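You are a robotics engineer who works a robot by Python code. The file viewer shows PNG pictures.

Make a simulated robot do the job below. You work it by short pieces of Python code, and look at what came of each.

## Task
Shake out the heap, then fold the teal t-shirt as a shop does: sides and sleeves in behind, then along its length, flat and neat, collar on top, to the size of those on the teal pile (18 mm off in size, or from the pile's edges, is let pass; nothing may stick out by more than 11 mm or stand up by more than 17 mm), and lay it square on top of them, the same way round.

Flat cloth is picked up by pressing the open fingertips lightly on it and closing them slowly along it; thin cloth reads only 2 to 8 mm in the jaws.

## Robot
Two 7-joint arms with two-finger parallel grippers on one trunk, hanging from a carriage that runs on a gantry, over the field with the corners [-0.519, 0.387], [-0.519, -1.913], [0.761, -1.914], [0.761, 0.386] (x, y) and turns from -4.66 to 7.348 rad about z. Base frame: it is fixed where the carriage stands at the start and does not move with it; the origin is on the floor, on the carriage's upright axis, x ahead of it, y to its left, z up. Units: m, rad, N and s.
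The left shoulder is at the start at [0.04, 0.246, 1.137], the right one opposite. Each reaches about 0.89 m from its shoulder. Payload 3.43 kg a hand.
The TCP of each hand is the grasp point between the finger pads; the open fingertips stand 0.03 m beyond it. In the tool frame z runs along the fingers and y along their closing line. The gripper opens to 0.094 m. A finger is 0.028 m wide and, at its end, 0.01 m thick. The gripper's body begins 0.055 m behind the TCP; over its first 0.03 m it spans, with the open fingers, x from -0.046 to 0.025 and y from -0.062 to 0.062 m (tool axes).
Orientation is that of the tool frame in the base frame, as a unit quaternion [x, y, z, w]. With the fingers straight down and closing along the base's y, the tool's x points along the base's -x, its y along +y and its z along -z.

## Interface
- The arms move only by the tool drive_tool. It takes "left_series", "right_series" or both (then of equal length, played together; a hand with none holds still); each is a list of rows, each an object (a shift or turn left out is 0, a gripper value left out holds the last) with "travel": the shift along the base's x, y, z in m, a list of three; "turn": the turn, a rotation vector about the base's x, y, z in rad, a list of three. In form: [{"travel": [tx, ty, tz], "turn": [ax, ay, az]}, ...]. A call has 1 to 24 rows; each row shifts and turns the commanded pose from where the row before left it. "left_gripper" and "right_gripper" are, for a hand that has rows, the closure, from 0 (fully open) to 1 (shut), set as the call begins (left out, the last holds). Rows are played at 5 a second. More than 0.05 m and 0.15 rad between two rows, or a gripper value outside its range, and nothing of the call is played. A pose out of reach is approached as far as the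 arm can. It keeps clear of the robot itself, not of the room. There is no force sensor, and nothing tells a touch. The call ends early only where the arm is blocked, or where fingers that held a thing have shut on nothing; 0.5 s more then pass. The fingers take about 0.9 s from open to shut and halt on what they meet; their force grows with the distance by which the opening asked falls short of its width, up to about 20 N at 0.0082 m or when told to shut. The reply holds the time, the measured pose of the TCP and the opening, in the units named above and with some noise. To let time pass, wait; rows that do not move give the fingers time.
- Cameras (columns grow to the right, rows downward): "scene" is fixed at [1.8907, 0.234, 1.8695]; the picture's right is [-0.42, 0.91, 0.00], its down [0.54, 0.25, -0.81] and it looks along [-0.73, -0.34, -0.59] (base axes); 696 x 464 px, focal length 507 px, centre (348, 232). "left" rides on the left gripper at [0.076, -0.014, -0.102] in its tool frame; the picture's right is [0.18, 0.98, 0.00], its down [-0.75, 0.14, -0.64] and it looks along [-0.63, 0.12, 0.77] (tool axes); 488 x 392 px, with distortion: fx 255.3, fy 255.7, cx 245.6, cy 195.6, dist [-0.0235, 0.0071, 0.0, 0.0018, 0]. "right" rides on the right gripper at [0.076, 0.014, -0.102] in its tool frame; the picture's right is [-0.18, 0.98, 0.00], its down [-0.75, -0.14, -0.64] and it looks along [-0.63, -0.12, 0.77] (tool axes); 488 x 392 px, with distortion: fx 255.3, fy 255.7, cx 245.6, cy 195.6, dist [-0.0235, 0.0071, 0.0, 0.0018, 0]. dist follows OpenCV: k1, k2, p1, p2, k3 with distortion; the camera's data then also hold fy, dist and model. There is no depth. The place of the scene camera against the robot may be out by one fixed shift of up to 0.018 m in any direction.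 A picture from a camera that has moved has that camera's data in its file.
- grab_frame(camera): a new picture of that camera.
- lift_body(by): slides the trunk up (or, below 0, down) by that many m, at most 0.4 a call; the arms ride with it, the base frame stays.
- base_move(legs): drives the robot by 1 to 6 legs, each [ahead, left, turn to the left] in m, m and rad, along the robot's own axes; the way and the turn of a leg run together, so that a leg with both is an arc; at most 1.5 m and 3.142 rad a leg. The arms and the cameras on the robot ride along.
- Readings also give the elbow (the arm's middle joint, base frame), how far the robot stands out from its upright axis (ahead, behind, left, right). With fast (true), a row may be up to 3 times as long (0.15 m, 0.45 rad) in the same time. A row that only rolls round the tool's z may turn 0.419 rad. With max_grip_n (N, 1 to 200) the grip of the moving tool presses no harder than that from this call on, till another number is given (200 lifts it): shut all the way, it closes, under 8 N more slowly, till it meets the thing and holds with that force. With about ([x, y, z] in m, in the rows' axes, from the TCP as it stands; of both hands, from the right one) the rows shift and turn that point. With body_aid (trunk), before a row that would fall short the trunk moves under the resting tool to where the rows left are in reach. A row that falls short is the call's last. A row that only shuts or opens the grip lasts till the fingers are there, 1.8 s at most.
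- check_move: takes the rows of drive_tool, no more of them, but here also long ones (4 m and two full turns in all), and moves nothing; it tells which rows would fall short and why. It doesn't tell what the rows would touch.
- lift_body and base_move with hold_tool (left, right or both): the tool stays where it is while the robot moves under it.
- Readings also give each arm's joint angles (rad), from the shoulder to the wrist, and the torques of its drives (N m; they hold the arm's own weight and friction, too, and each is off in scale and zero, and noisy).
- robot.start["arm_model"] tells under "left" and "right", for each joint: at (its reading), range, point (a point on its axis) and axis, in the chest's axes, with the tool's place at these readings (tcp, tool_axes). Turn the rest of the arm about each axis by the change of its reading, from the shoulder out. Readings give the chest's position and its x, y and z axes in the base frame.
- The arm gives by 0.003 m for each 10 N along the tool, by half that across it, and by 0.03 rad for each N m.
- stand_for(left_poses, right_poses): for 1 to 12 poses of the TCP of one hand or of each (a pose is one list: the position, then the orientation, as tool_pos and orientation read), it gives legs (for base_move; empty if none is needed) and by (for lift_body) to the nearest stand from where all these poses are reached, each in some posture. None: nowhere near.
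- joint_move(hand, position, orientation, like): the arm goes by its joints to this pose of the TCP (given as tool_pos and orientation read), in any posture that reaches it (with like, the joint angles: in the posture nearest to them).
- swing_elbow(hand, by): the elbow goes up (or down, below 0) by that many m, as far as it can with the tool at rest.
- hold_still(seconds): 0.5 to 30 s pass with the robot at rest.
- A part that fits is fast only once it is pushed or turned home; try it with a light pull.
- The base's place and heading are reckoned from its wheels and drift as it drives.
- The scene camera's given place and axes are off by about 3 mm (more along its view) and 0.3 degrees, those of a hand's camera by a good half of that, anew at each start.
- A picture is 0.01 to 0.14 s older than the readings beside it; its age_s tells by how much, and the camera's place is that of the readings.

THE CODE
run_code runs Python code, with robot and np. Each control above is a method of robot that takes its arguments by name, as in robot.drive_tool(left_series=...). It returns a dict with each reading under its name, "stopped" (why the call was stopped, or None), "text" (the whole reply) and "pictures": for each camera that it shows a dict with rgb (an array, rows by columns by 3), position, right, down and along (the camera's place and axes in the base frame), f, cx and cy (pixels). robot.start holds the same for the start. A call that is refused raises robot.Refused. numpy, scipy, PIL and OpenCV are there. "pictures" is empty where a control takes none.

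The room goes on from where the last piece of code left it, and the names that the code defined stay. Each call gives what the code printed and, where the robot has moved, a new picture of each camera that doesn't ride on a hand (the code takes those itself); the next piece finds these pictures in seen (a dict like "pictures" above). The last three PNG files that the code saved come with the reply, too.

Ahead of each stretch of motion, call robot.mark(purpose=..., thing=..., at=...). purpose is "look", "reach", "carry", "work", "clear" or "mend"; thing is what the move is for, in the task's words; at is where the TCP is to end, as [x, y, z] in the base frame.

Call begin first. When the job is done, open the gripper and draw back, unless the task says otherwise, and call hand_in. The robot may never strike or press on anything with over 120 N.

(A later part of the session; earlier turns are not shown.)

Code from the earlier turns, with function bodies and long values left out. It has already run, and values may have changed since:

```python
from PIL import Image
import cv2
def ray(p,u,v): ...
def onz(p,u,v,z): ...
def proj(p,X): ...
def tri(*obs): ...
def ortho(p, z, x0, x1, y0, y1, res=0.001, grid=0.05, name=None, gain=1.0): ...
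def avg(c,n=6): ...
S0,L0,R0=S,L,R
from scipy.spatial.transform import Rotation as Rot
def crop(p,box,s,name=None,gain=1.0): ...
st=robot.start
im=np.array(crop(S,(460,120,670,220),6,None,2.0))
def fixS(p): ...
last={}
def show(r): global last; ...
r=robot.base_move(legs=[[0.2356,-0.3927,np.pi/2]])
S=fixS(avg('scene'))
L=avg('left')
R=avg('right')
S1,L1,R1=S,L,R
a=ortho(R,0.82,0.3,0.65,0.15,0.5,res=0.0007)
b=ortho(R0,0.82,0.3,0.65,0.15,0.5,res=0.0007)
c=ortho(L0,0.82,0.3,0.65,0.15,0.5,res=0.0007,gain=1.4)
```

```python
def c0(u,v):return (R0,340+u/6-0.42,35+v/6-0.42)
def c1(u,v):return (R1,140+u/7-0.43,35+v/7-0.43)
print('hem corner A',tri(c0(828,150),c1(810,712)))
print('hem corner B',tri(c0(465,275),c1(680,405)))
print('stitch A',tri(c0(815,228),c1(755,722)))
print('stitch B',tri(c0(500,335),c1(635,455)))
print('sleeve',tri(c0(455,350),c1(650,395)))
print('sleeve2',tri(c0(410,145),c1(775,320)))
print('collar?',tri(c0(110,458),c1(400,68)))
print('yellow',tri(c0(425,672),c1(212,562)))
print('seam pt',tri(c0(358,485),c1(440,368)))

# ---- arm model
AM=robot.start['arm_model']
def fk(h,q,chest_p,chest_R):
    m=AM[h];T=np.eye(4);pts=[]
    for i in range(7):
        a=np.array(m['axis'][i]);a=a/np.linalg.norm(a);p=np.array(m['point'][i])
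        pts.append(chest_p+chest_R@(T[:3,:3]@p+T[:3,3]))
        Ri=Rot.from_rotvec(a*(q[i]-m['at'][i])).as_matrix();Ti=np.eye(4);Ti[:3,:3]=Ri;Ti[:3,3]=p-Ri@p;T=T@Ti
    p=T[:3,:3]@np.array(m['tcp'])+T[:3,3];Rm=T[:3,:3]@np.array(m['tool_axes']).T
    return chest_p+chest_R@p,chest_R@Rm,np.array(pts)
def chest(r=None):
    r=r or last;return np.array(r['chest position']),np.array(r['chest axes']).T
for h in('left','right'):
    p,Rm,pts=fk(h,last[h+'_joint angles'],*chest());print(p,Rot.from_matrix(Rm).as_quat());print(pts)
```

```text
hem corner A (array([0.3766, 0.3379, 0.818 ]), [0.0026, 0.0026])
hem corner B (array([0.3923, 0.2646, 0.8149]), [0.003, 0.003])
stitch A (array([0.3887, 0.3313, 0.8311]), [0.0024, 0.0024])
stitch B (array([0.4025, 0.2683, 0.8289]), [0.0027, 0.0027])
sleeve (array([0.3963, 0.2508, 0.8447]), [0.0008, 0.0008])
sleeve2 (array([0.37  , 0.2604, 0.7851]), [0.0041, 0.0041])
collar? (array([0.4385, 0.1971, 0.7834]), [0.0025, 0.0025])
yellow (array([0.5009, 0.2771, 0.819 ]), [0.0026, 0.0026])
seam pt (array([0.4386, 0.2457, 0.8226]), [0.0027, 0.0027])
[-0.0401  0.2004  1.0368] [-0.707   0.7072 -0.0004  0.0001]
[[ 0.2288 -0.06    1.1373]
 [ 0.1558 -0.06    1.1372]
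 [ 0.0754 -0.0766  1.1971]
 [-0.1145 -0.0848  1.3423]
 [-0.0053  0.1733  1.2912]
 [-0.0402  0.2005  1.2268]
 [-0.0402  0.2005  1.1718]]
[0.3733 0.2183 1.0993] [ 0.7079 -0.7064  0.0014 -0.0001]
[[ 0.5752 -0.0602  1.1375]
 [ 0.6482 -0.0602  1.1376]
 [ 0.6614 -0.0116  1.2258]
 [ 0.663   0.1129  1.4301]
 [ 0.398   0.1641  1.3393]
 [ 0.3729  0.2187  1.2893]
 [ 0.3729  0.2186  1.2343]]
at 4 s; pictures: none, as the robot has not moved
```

```python
from scipy.spatial.transform import Slerp
R_DOWN=Rot.from_matrix(np.array([[0,-1,0],[-1,0,0],[0,0,-1.]]))
def ori(yaw,pitch=0,roll=0):
    # yaw about base z (deg); pitch>0 tips the fingers toward the camera's side (tool +x); roll about tool x
    return Rot.from_euler('z',yaw,degrees=True)*R_DOWN*Rot.from_euler('y',pitch,degrees=True)*Rot.from_euler('x',roll,degrees=True)
CMD={}
def sync(hs=('left','right')):
    for h in hs: CMD[h]=(np.array(last[h+'_tool_pos'],float),Rot.from_quat(last[h+'_orientation']))
sync()
def tip2tcp(p,o): return np.array(p,float)-o.apply([0,0,0.03])
def dense(h,wps,n=40):
    p0,o0=CMD[h];ps=[p0];os_=[o0]
    for p,o in wps:
        p=np.array(p,float);o=o if o is not None else os_[-1]
        sl=Slerp([0,1],Rot.concatenate([os_[-1],o]));pa=ps[-1]
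        for t in np.linspace(0,1,n+1)[1:]:
            ps.append(pa+(p-pa)*t);os_.append(sl(t))
    return np.array(ps),Rot.concatenate(os_)
def plan(left=None,right=None,v=0.04,w=0.13,ease=True,nmin=1,smooth=0):
    D={h:dense(h,x) for h,x in(('left',left),('right',right)) if x}
    C={}
    for h,(ps,os_) in D.items():
        if smooth:
            from scipy.ndimage import gaussian_filter1d as g
            k=4*smooth;ext=np.vstack([2*ps[0]-ps[k:0:-1],ps,2*ps[-1]-ps[-2:-k-2:-1]]);ps2=g(ext,smooth,axis=0)[k:-k];ps2[0]=ps[0];ps2[-1]=ps[-1];ps=ps2;D[h]=(ps,os_)
        C[h]=np.maximum(np.linalg.norm(np.diff(ps,axis=0),axis=1)/v,(os_[1:]*os_[:-1].inv()).magnitude()/w)+1e-7
    if len(C)==2 and len(C['left'])==len(C['right']):
        m=np.maximum(C['left'],C['right']);C={h:m for h in C}
    tot=max(c.sum() for c in C.values())
    n=max(nmin,int(np.ceil(tot+(1.0 if ease and tot>2 else 0))))
    wt=np.ones(n)
    if ease and n>3: wt[0]=wt[-1]=0.5
    s=np.concatenate([[0],np.cumsum(wt)])/wt.sum()
    out={}
    for h,(ps,os_) in D.items():
        cs=np.concatenate([[0],np.cumsum(C[h])]);cs/=cs[-1];s=np.clip(s,0,1)
        pp=np.stack([np.interp(s,cs,ps[:,k]) for k in range(3)],1);oo=Slerp(cs,os_)(s)
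        out[h]=(pp,oo)
    return out
def rows_of(pp,oo):
    return [{'travel':[float(x) for x in pp[i+1]-pp[i]],'turn':[float(x) for x in (oo[i+1]*oo[i].inv()).as_rotvec()]} for i in range(len(pp)-1)]
def check(pl):
    kw={}
    for h,(pp,oo) in pl.items():
        idx=np.unique(np.linspace(0,len(pp)-1,min(len(pp),25)).round().astype(int))
        kw[h+'_series']=rows_of(pp[idx],oo[idx])
    r=robot.check_move(**kw);print('CHECK',len(pp)-1,'rows:',r['text'][:900]);return r
def run(pl,lg=None,rg=None,quiet=False,**kw):
    global last
    n=len(next(iter(pl.values()))[0])-1
    k=int(np.ceil(n/24));b=np.linspace(0,n,k+1).round().astype(int)
    for a0,a1 in zip(b[:-1],b[1:]):
        a=dict(kw)
        for h,(pp,oo) in pl.items(): a[h+'_series']=rows_of(pp[a0:a1+1],oo[a0:a1+1])
        if lg is not None and 'left' in pl:a['left_gripper']=lg
        if rg is not None and 'right' in pl:a['right_gripper']=rg
        r=robot.drive_tool(**a);last=r;bad=False
        for h,(pp,oo) in pl.items():
            CMD[h]=(pp[a1].copy(),oo[a1]);e=np.array(r[h+'_tool_pos'])-pp[a1];ea=(Rot.from_quat(r[h+'_orientation'])*oo[a1].inv()).magnitude()
            if np.linalg.norm(e)>0.003 or ea>0.03: print('  err',h,e,round(ea,3))
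            if np.linalg.norm(e)>0.012 or ea>0.1: bad=True
        if r['stopped'] or bad:
            print('!!',r['text']);sync(pl.keys());show(r);raise RuntimeError('stopped')
    if not quiet: show(r)
    return r
def go(left=None,right=None,lg=None,rg=None,quiet=False,kw={},**k):
    return run(plan(left,right,**k),lg,rg,quiet,**kw)
def G(wd): return float(np.clip(1-wd/0.094,0,1))
o=ori(-80,0)
pl=plan(right=[([0.385,0.328,0.95],o)])
check(pl)
robot.mark(purpose='reach',thing='hem of the teal t-shirt in the heap',at=[0.385,0.328,0.95])
run(pl,rg=G(0.06))
R=avg('right',4);R2=R
crop(R,(0,0,488,260),2.6,'a.png')
```

```text
CHECK 12 rows: every row is in reach
t 6.9 stopped None
left [-0.0409  0.2008  1.0372] [ 0.707 -0.707  0.     0.   ] w 0.094 q [ 0.272  2.229 -0.113  2.271 -1.272  0.604  2.234] elb [-0.115 -0.084  1.342]
right [0.3841 0.3279 0.9496] [-0.085  0.996 -0.002  0.003] w 0.06 q [ 2.196  0.058 -2.059  1.784 -1.009  0.524 -1.597] elb [0.639 0.223 1.324]
base [0.4, -0.1006, 1.565] chest [0.4008, -0.1003, 1.1369]
at 7 s; pictures: scene, a.png
```

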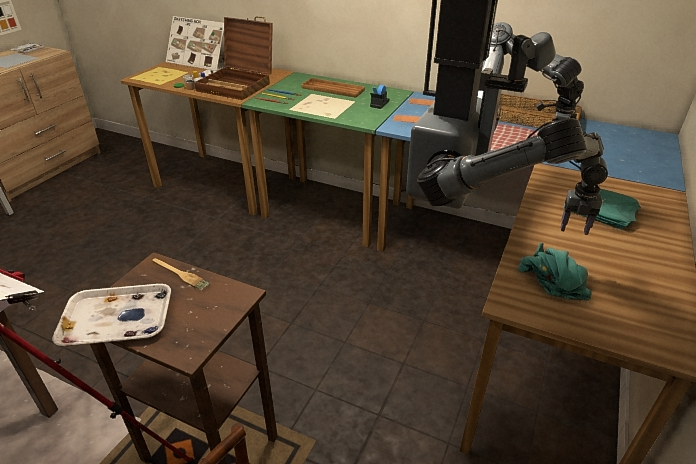

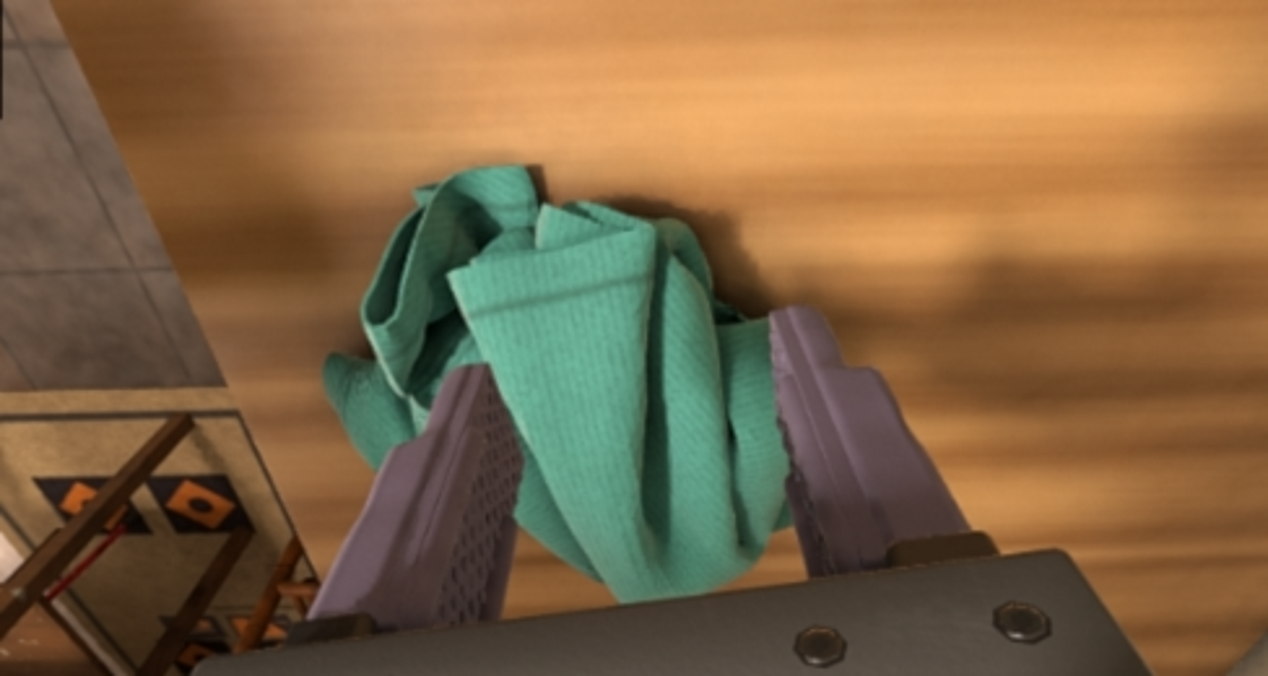

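```python
crop(R2,(115,50,305,240),6,'a.png')
def c2(u,v):return (R2,u/2.6-0.3,v/2.6-0.3)
print('A',tri(c2(655,226),c0(828,150),c1(810,712)))
print('B',tri(c2(447,273),c1(680,405)))
print('sB',tri(c2(467,317),c0(500,335),c1(635,455)))
print('sA',tri(c2(650,275),c0(815,228),c1(755,722)))
print('sl',tri(c2(372,320),c0(455,350),c1(650,395)))
```

```text
A (array([0.3755, 0.3341, 0.8236]), [0.0006, 0.003, 0.0027])
B (array([0.3929, 0.2606, 0.8187]), [0.0011, 0.0011])
sB (array([0.4025, 0.2677, 0.8303]), [0.0007, 0.0029, 0.0025])
sA (array([0.3889, 0.3317, 0.8307]), [0.0003, 0.0025, 0.0024])
sl (array([0.3933, 0.2457, 0.8552]), [0.0013, 0.0018, 0.0026])
at 7 s; pictures: a.png
```

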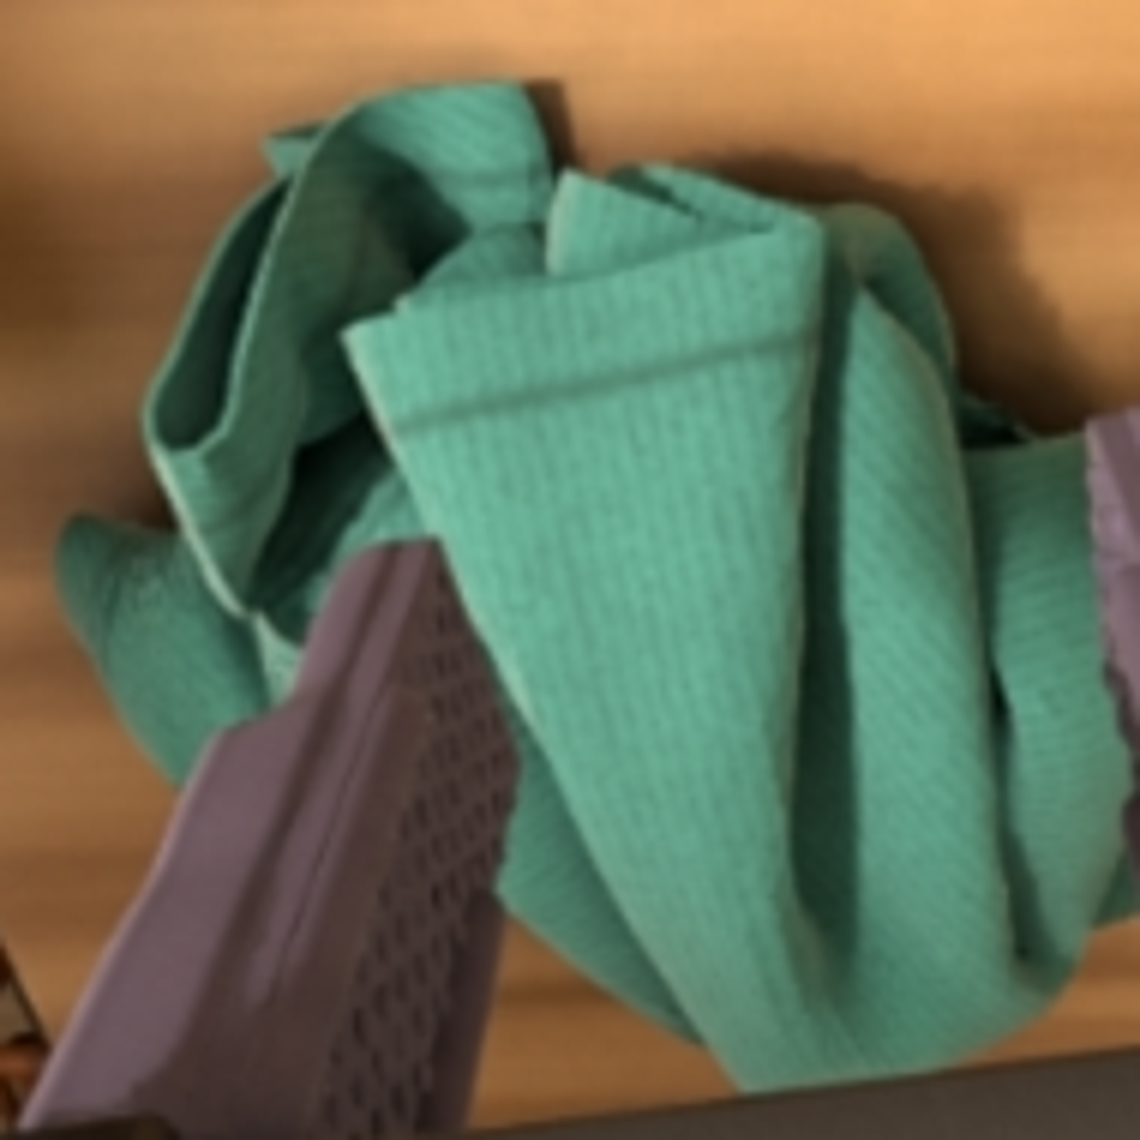

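```python
o=ori(-80,0)
robot.mark(purpose='reach',thing='hem of the teal t-shirt in the heap',at=[0.386,0.331,0.838])
go(right=[([0.386,0.331,0.838],o)],v=0.03,quiet=True)
def hold(hs,n=1):
    return {h:(np.array([CMD[h][0]]*(n+1)),Rot.concatenate([CMD[h][1]]*(n+1))) for h in hs}
run(hold(['right']),rg=1.0)
R=avg('right',2);crop(R,(0,0,488,260),2,'a.png')
```

```text
t 9.6 stopped None
left [-0.0407  0.2008  1.0372] [ 0.707 -0.707  0.     0.   ] w 0.094 q [ 0.272  2.229 -0.113  2.271 -1.272  0.604  2.234] elb [-0.115 -0.084  1.342]
right [0.385  0.3308 0.8379] [-0.086  0.996  0.003  0.001] w 0.0053 q [ 1.983  0.002 -2.173  1.742 -0.92   0.307 -1.599] elb [0.622 0.257 1.257]
base [0.4, -0.1006, 1.565] chest [0.401, -0.1003, 1.1369]
at 10 s; pictures: scene, a.png
```

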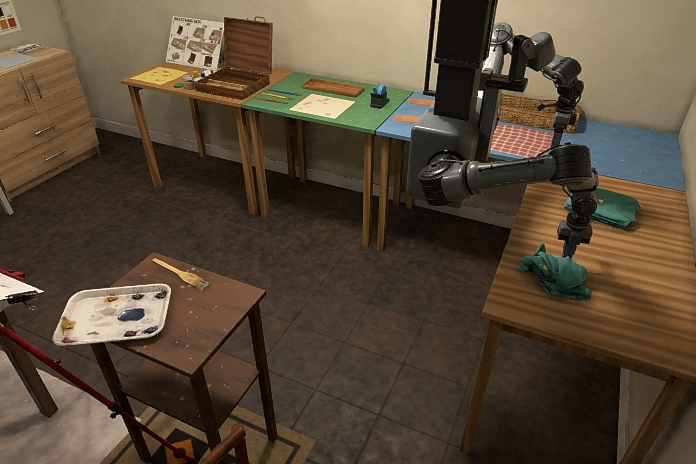

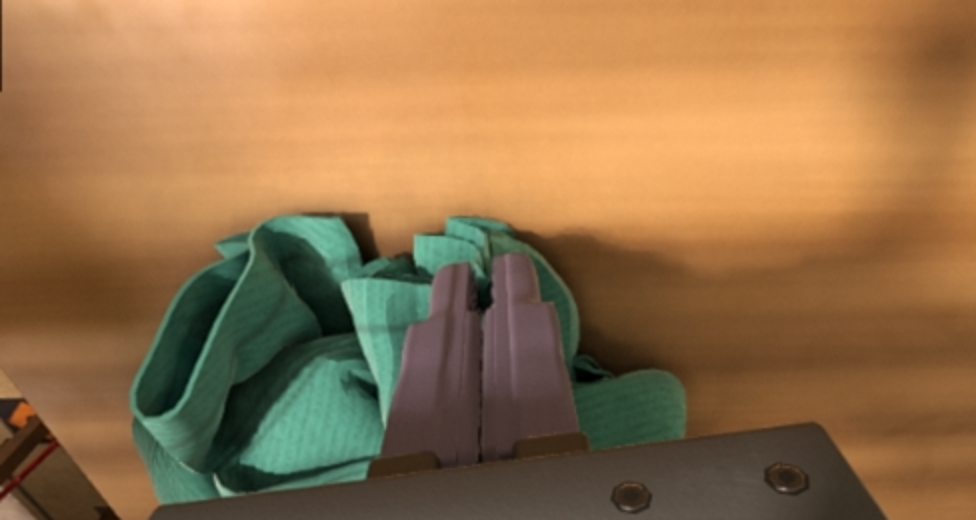

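```python
pl=plan(right=[([0.40,0.34,1.03],ori(-80,15)),([0.42,0.36,1.24],ori(-80,40)),([0.43,0.37,1.42],ori(-80,60))],
        left=[([0.0,0.24,1.12],ori(-85,10)),([0.06,0.28,1.21],ori(-170,50)),([0.12,0.27,1.29],ori(-250,85))],v=0.045,w=0.145)
check(pl)
```

```text
CHECK 33 rows: every row is in reach
at 11 s; pictures: scene
```

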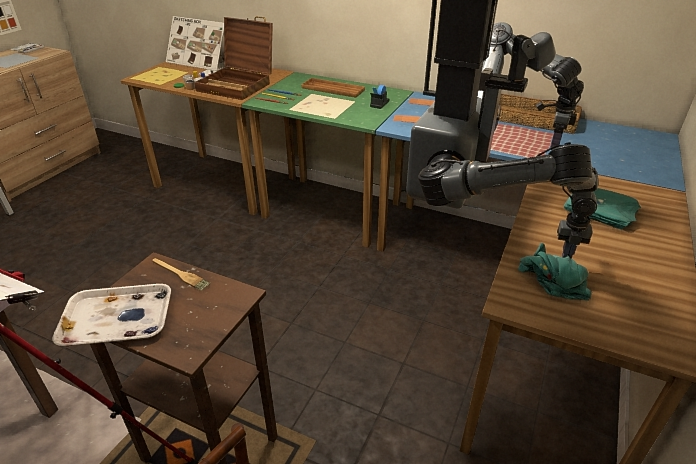

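```python
robot.mark(purpose='work',thing='teal t-shirt: lift the heap to shake it out',at=[0.43,0.37,1.42])
run(pl)
import time
def look(n=3):
    global S,L,R
    S=fixS(avg('scene',n));L=avg('left',n);R=avg('right',n)
look()
crop(S,(470,20,696,330),3.5,'a.png',1.5);crop(L,(0,0,488,280),2.4,'b.png');crop(R,(0,0,488,280),2.4,'c.png')
```

```text
t 19.2 stopped None
left [0.1188 0.2696 1.2899] [ 0.726  0.126  0.665 -0.117] w 0.094 q [ 0.49   1.21   0.508  2.135 -1.007  0.766 -1.419] elb [-0.167  0.014  1.056]
right [0.4297 0.3705 1.4191] [-0.075  0.863 -0.043 -0.498] w 0.0053 q [ 2.382  0.496 -1.623  1.194 -0.798  1.278 -1.567] elb [0.781 0.156 1.362]
base [0.3999, -0.1006, 1.565] chest [0.4009, -0.1004, 1.1367]
at 21 s; pictures: scene, a.png, b.png, c.png
```

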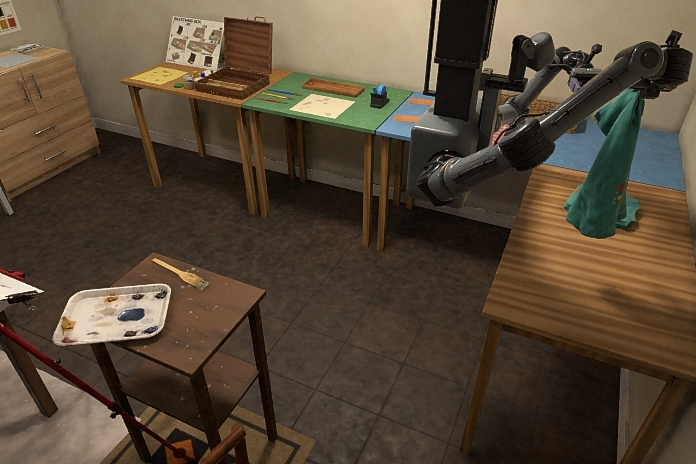

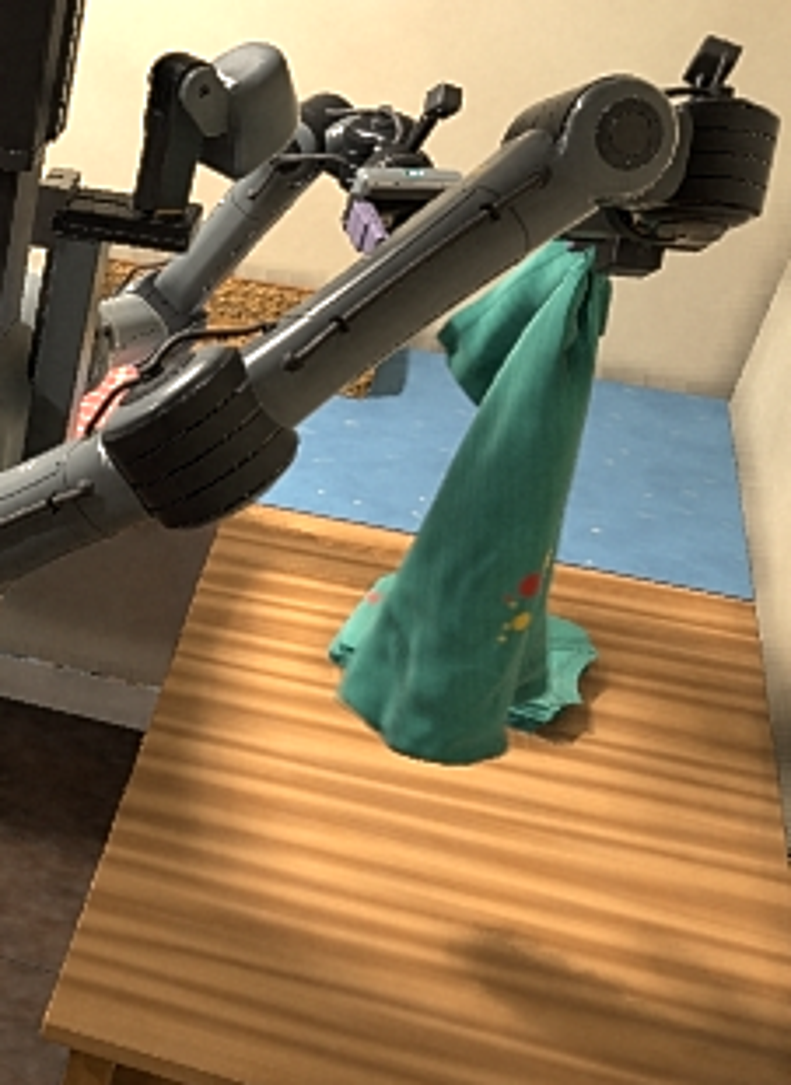

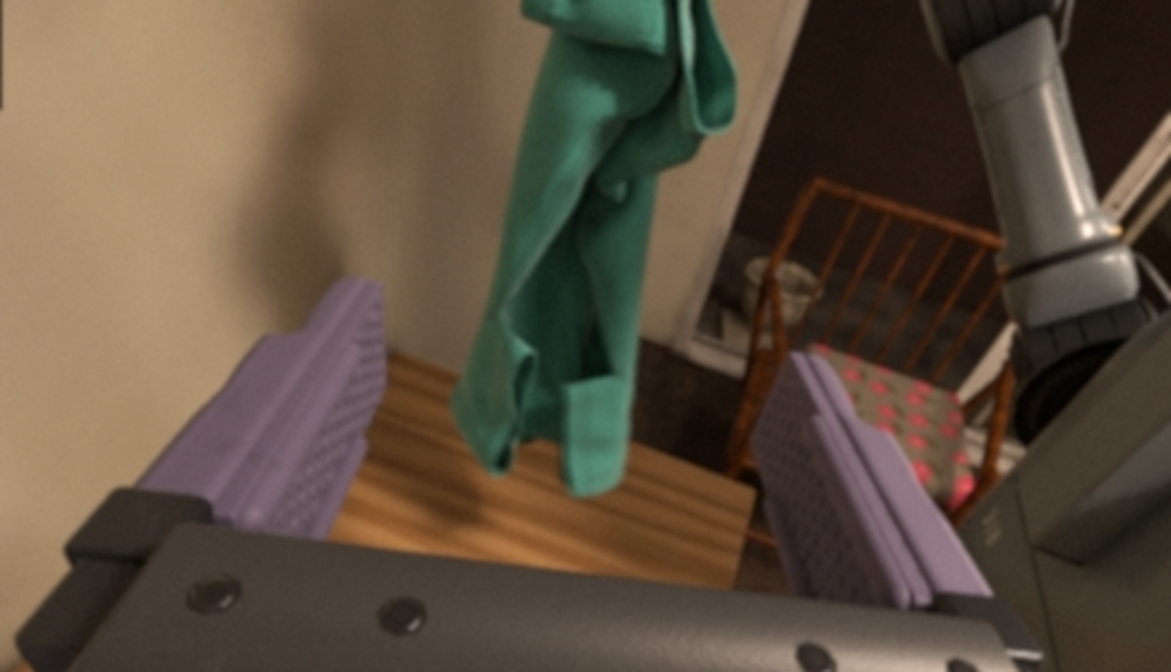

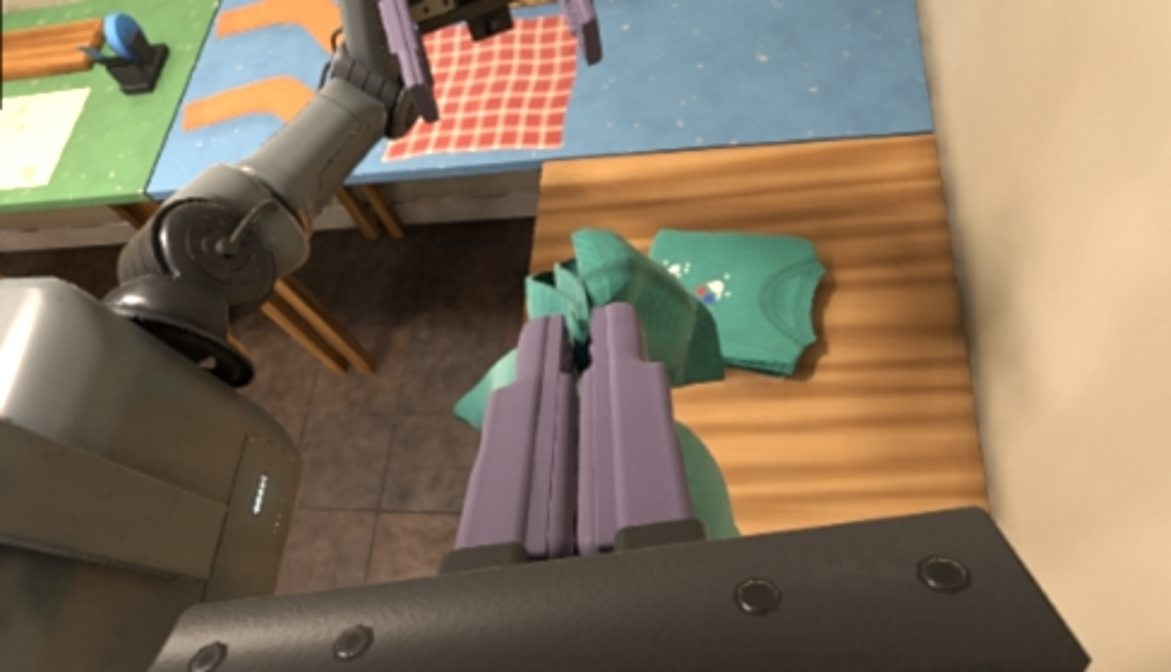

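```python
look(6)
S3,L3,R3=S,L,R
crop(S,(580,75,660,165),11,'a.png',1.6);crop(L,(190,0,330,120),8,'b.png',1.4);crop(R,(175,80,325,230),7,'c.png')
print(tri((S,595.7,115.7),(L,300,54),(R,190.4,171)))
```

```text
(array([0.3654, 0.2906, 1.2963]), [0.0033, 0.0055, 0.0054])
at 21 s; pictures: a.png, b.png, c.png
```

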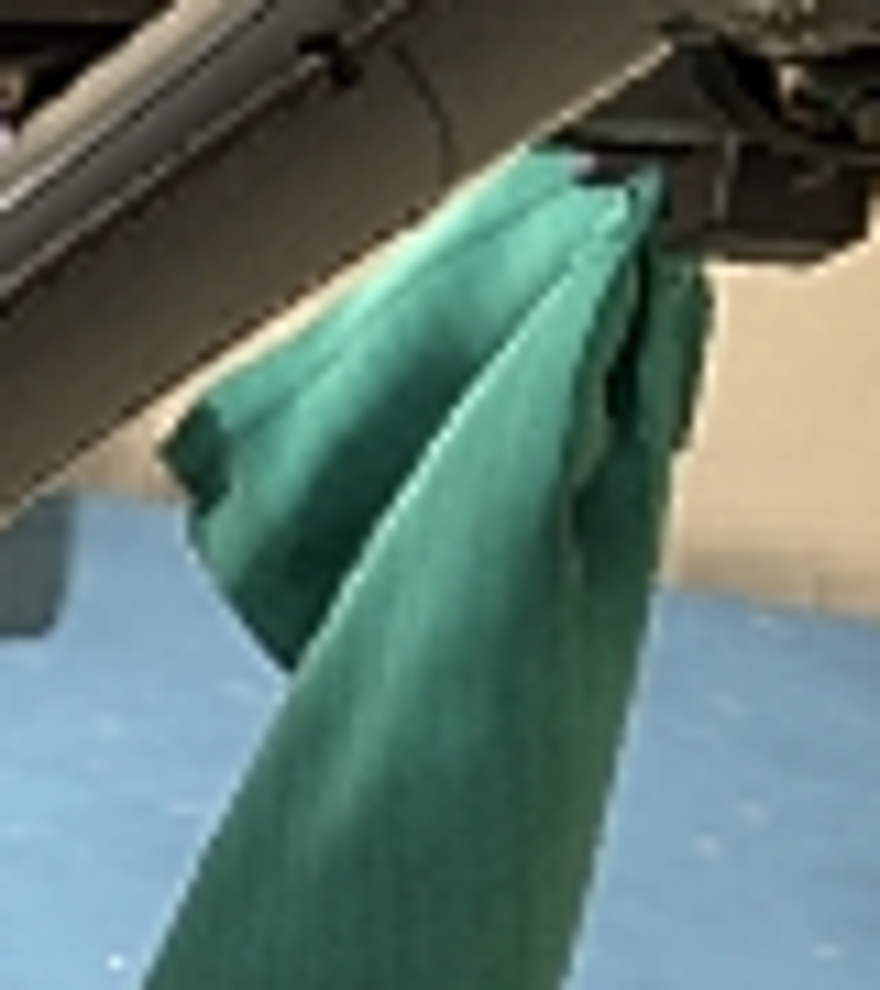

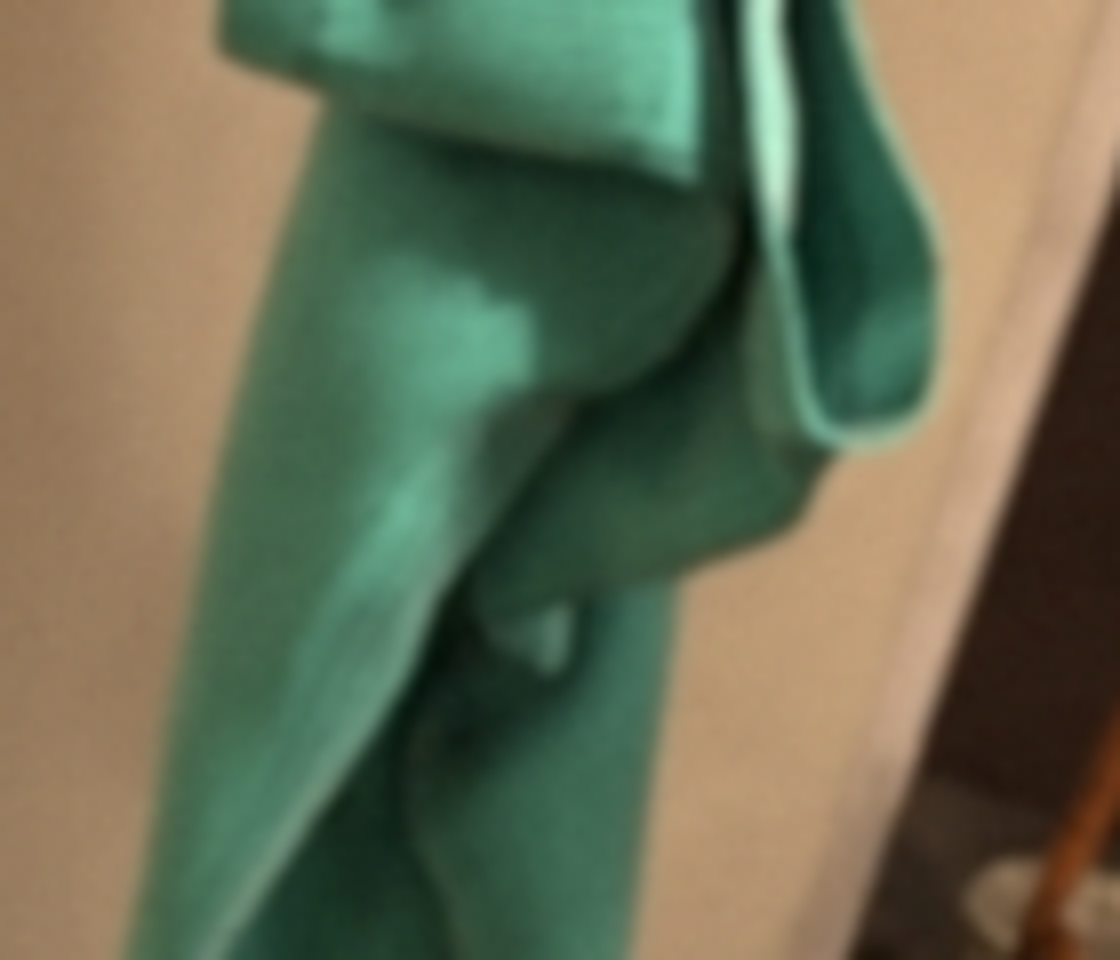

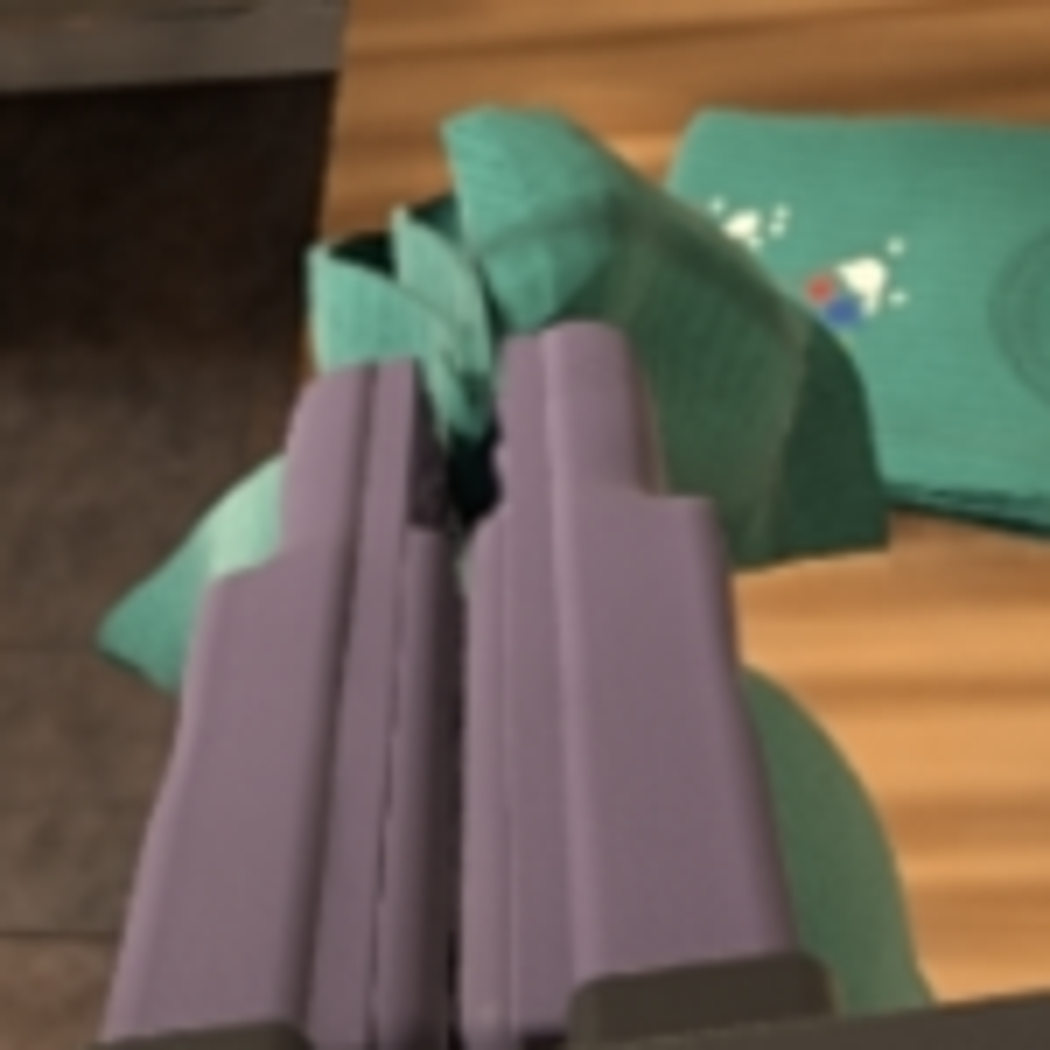

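```python
print(tri((L,217.5,6.3),(R,301.4,157.9)),tri((L,217.5,6.3),(R,301.4,157.9),(S,642.7,115.9)))
print(tri((L,276.9,22.5),(R,301.4,157.9)),tri((L,276.9,22.5),(R,175+445/7,80+125/7)))
pl=plan(left=[([0.225,0.39,1.385],ori(-275,88))])
check(pl)
robot.mark(purpose='reach',thing='hem corner of the teal t-shirt',at=[0.225,0.39,1.385])
run(pl)
look(5);S4,L4,R4=S,L,R
crop(L,(140,0,360,220),5,'a.png',1.3)
```

```text
(array([0.3614, 0.4037, 1.315 ]), [0.0009, 0.0009]) (array([0.3616, 0.4045, 1.3165]), [0.0013, 0.0019, 0.0024])
(array([0.3733, 0.3684, 1.3183]), [0.0352, 0.0352]) (array([0.2999, 0.3272, 1.3259]), [0.0113, 0.0113])
CHECK 6 rows: every row is in reach
t 22.9 stopped None
left [0.2242 0.3896 1.3849] [ 0.718 -0.034  0.694  0.03 ] w 0.094 q [ 1.676  0.848 -0.764  1.431 -1.019  1.025 -1.709] elb [-0.085  0.177  1.184]
right [0.4304 0.3708 1.4196] [-0.075  0.863 -0.043 -0.498] w 0.0053 q [ 2.384  0.494 -1.625  1.189 -0.801  1.283 -1.571] elb [0.781 0.155 1.363]
base [0.4, -0.1006, 1.565] chest [0.4009, -0.1004, 1.1363]
at 23 s; pictures: scene, a.png
```

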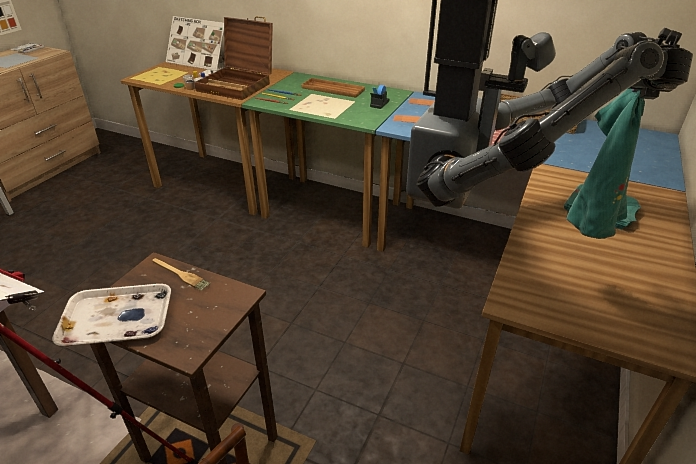

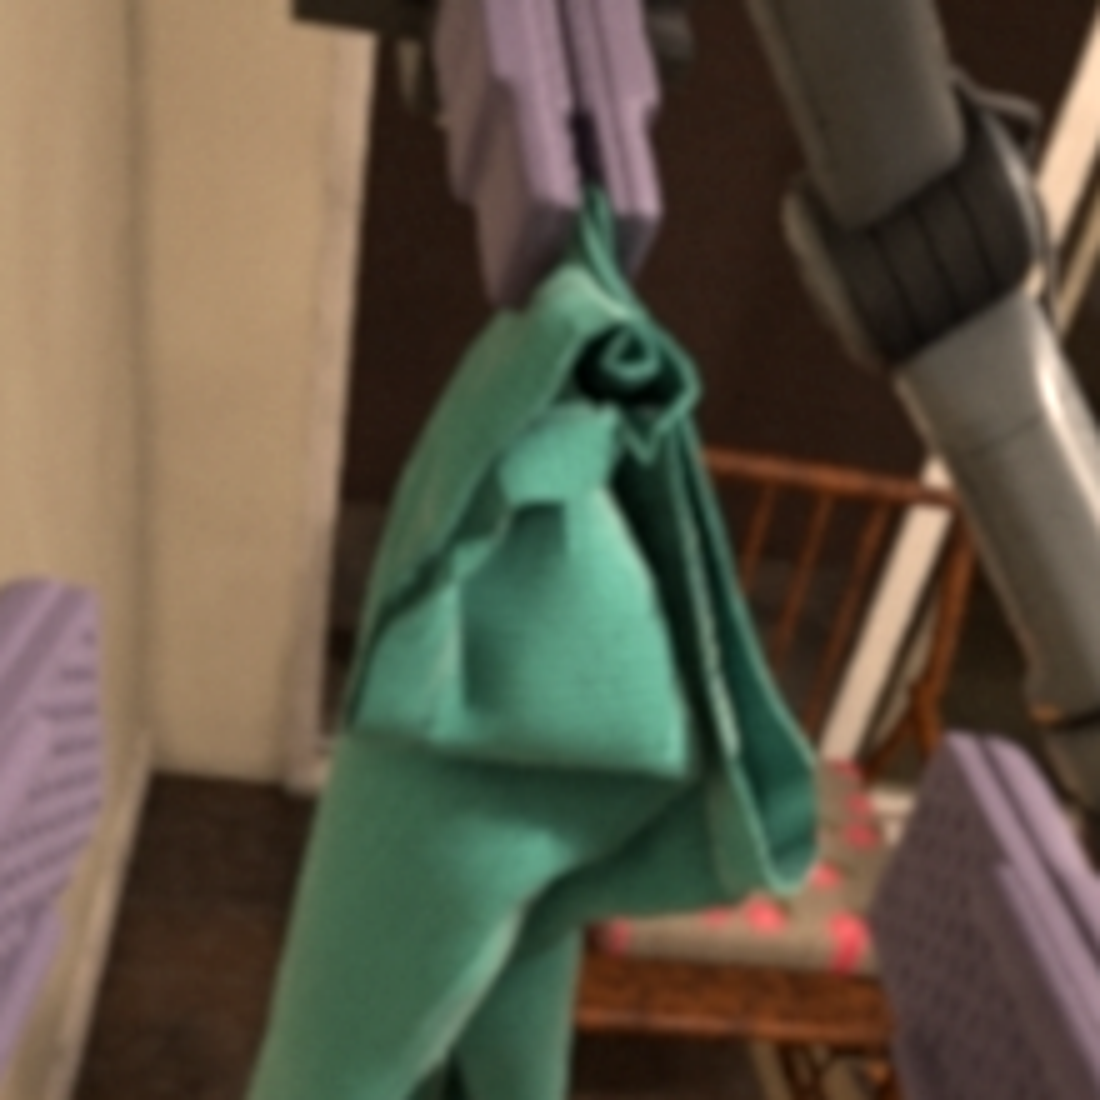

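```python
def l4(u,v):return (L4,140+u/5-0.4,v/5-0.4)
def l3(u,v):return (L3,190+u/8-0.44,v/8-0.44)
def r3(u,v):return (R3,175+u/7-0.43,80+v/7-0.43)
print('corner',tri(l4(350,725),l3(220,48),r3(885,545)))
print('seam end',tri(l4(685,778),l3(695,182)))
print('hem',tri(l4(385,610),r3(860,370)),tri(l4(590,340),r3(560,115)),tri(l4(560,400),r3(560,115)),tri(l4(620,410),r3(445,125)))
print('loop',tri(l4(785,895),l3(845,445),(S3,580+170/11,75+460/11)))
pl=plan(right=[([0.47,0.31,1.36],ori(-25,45))],left=[([0.285,0.335,1.27],ori(-300,88))])
check(pl)
```

```text
corner (array([0.3626, 0.4046, 1.3171]), [0.0021, 0.0018, 0.0022])
seam end (array([0.3618, 0.3309, 1.316 ]), [0.0006, 0.0006])
hem (array([0.3561, 0.3999, 1.3492]), [0.0018, 0.0018]) (array([0.3623, 0.3703, 1.4018]), [0.0012, 0.0012]) (array([0.3561, 0.3717, 1.3936]), [0.0041, 0.0041]) (array([0.3571, 0.3605, 1.3937]), [0.0044, 0.0044])
loop (array([0.3556, 0.2971, 1.2913]), [0.0038, 0.0012, 0.0047])
CHECK 9 rows: right hand would fall short: row 9 (row 9: joint 6 at its end (1 is at the shoulder); short by 0.004 m and 0.052 rad; the last pose is in reach with the trunk moved by 0.05 m; with body_aid the robot looks for a place from which the rows are in reach)
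at 23 s; pictures: scene
```

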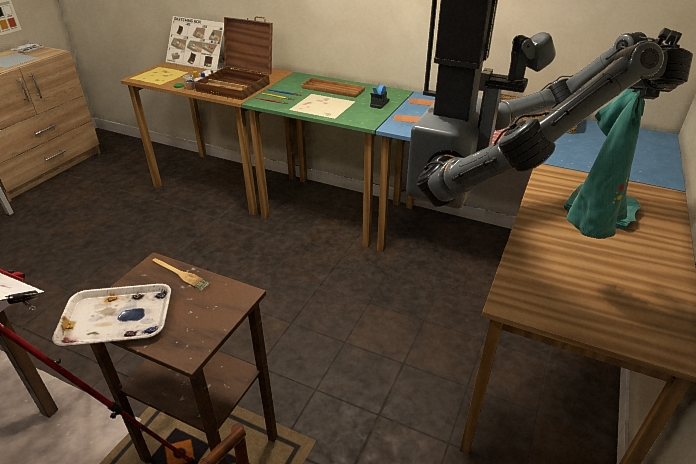

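```python
pl=plan(right=[([0.47,0.30,1.33],ori(-30,56))],left=[([0.305,0.35,1.245],ori(-308,88))],w=0.10)
r=check(pl)
if 'every row' in r['text']:
    robot.mark(purpose='reach',thing='hem corner of the teal t-shirt',at=[0.305,0.35,1.245])
    run(pl,lg=G(0.055))
    time.sleep(1.5)
    look(5);S5,L5,R5=S,L,R
    crop(L,(140,0,360,220),5,'a.png',1.3);crop(R,(100,0,400,250),4,'b.png');crop(S,(540,60,696,260),5,'c.png',1.5)
```

```text
CHECK 10 rows: every row is in reach
t 25.6 stopped None
left [0.3044 0.3503 1.2449] [ 0.679 -0.236  0.657  0.229] w 0.0551 q [ 1.606  0.716 -1.129  1.475 -0.934  1.459 -2.037] elb [-0.046  0.214  1.16 ]
right [0.4702 0.3002 1.3294] [-0.44   0.764 -0.236 -0.407] w 0.0053 q [ 2.396  0.447 -1.948  1.314 -0.405  1.923 -1.95 ] elb [0.768 0.163 1.363]
base [0.4, -0.1006, 1.565] chest [0.401, -0.1002, 1.137]
at 29 s; pictures: scene, a.png, b.png, c.png
```

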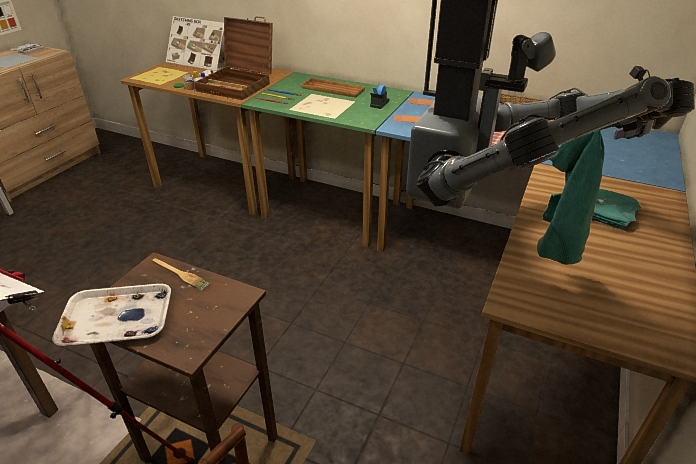

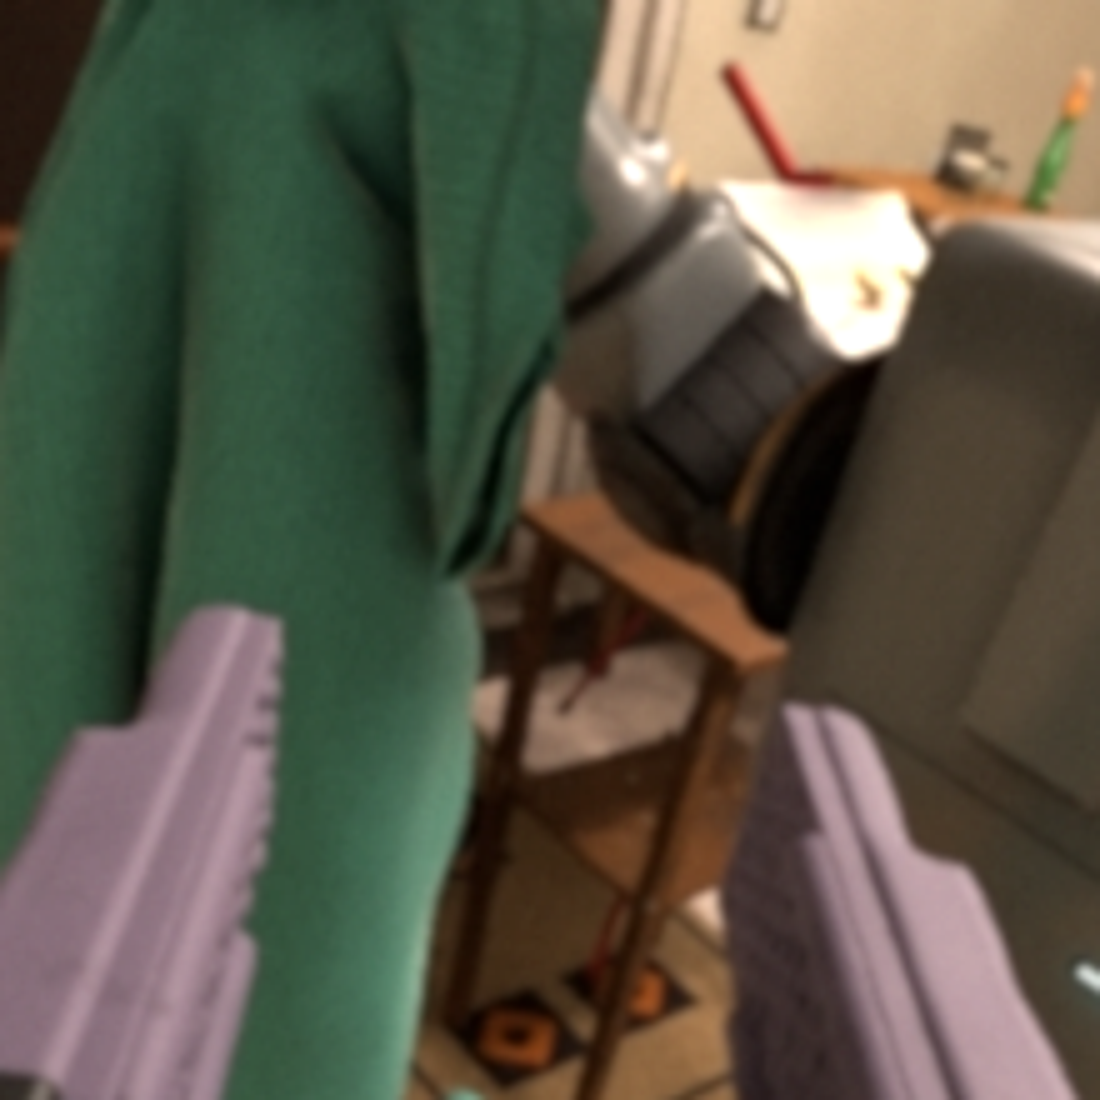

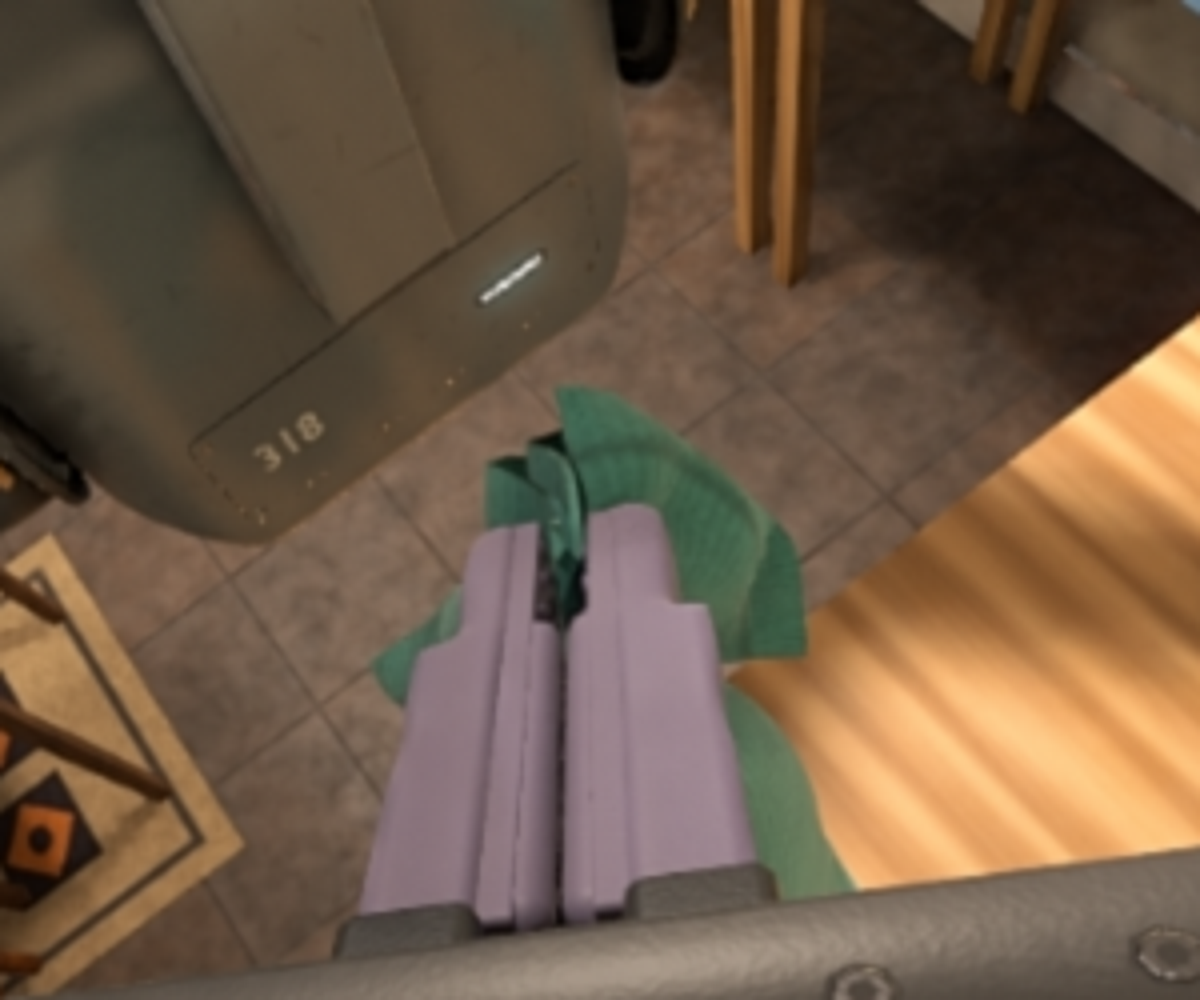

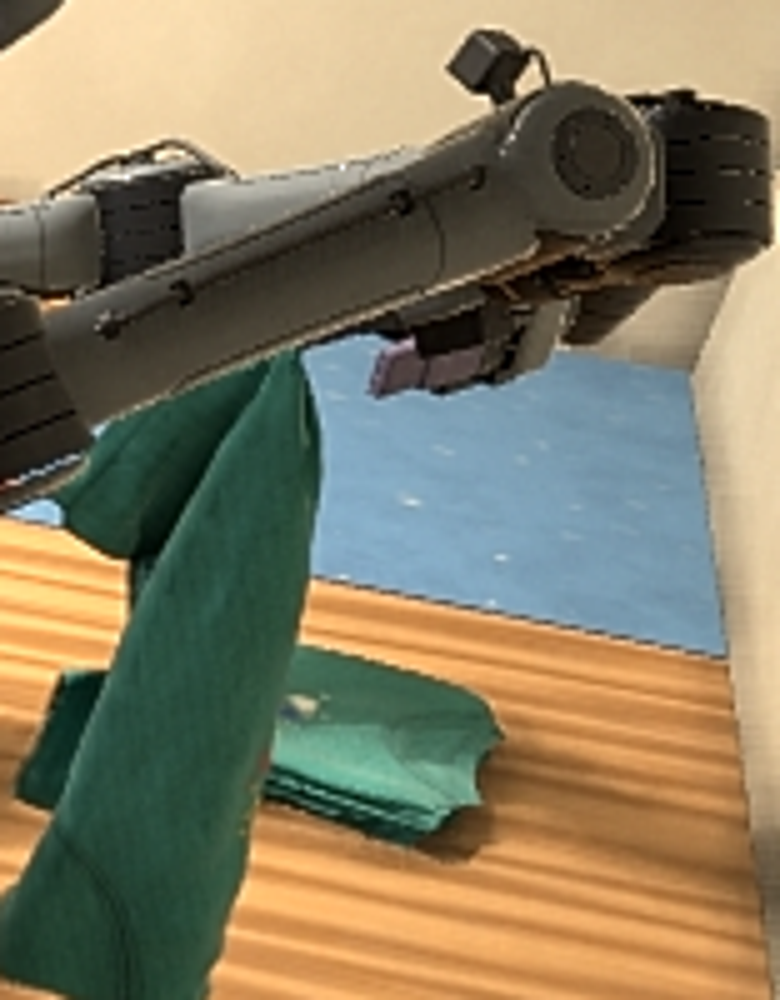

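```python
X,e=tri((L,229.6,115.2),(R,300.9,163.4));print(X,e)
X2,e2=tri((L,140+560/5,335/5),(R,100+800/4,560/4));print(X2,e2)
o=ori(-308,88);d=o.apply([0,0,1])
tgt=X+d*0.000+np.array([0,0,0.015])
print(tgt)
pl=plan(left=[(tgt,o)],v=0.03)
r=check(pl)
if 'every row' in r['text'] and max(e)<0.004:
    robot.mark(purpose='reach',thing='hem corner of the teal t-shirt',at=list(tgt))
    run(pl)
    look(3)
    crop(L,(140,0,360,220),5,'a.png',1.3);crop(R,(150,50,450,250),4,'b.png')
```

```text
[0.4102 0.28   1.2198] [0.0015, 0.0015]
[0.4077 0.2719 1.2617] [0.0033, 0.0033]
[0.4102 0.28   1.2348]
CHECK 6 rows: every row is in reach
t 30.3 stopped None
left [0.4087 0.2796 1.2344] [ 0.68  -0.236  0.656  0.229] w 0.0551 q [ 1.332  0.532 -0.801  1.754 -0.904  1.051 -1.819] elb [0.003 0.24  1.087]
right [0.4699 0.3002 1.3294] [-0.439  0.765 -0.236 -0.408] w 0.0053 q [ 2.396  0.447 -1.948  1.316 -0.405  1.922 -1.95 ] elb [0.768 0.163 1.364]
base [0.3999, -0.1006, 1.565] chest [0.401, -0.1004, 1.1377]
at 32 s; pictures: scene, a.png, b.png
```

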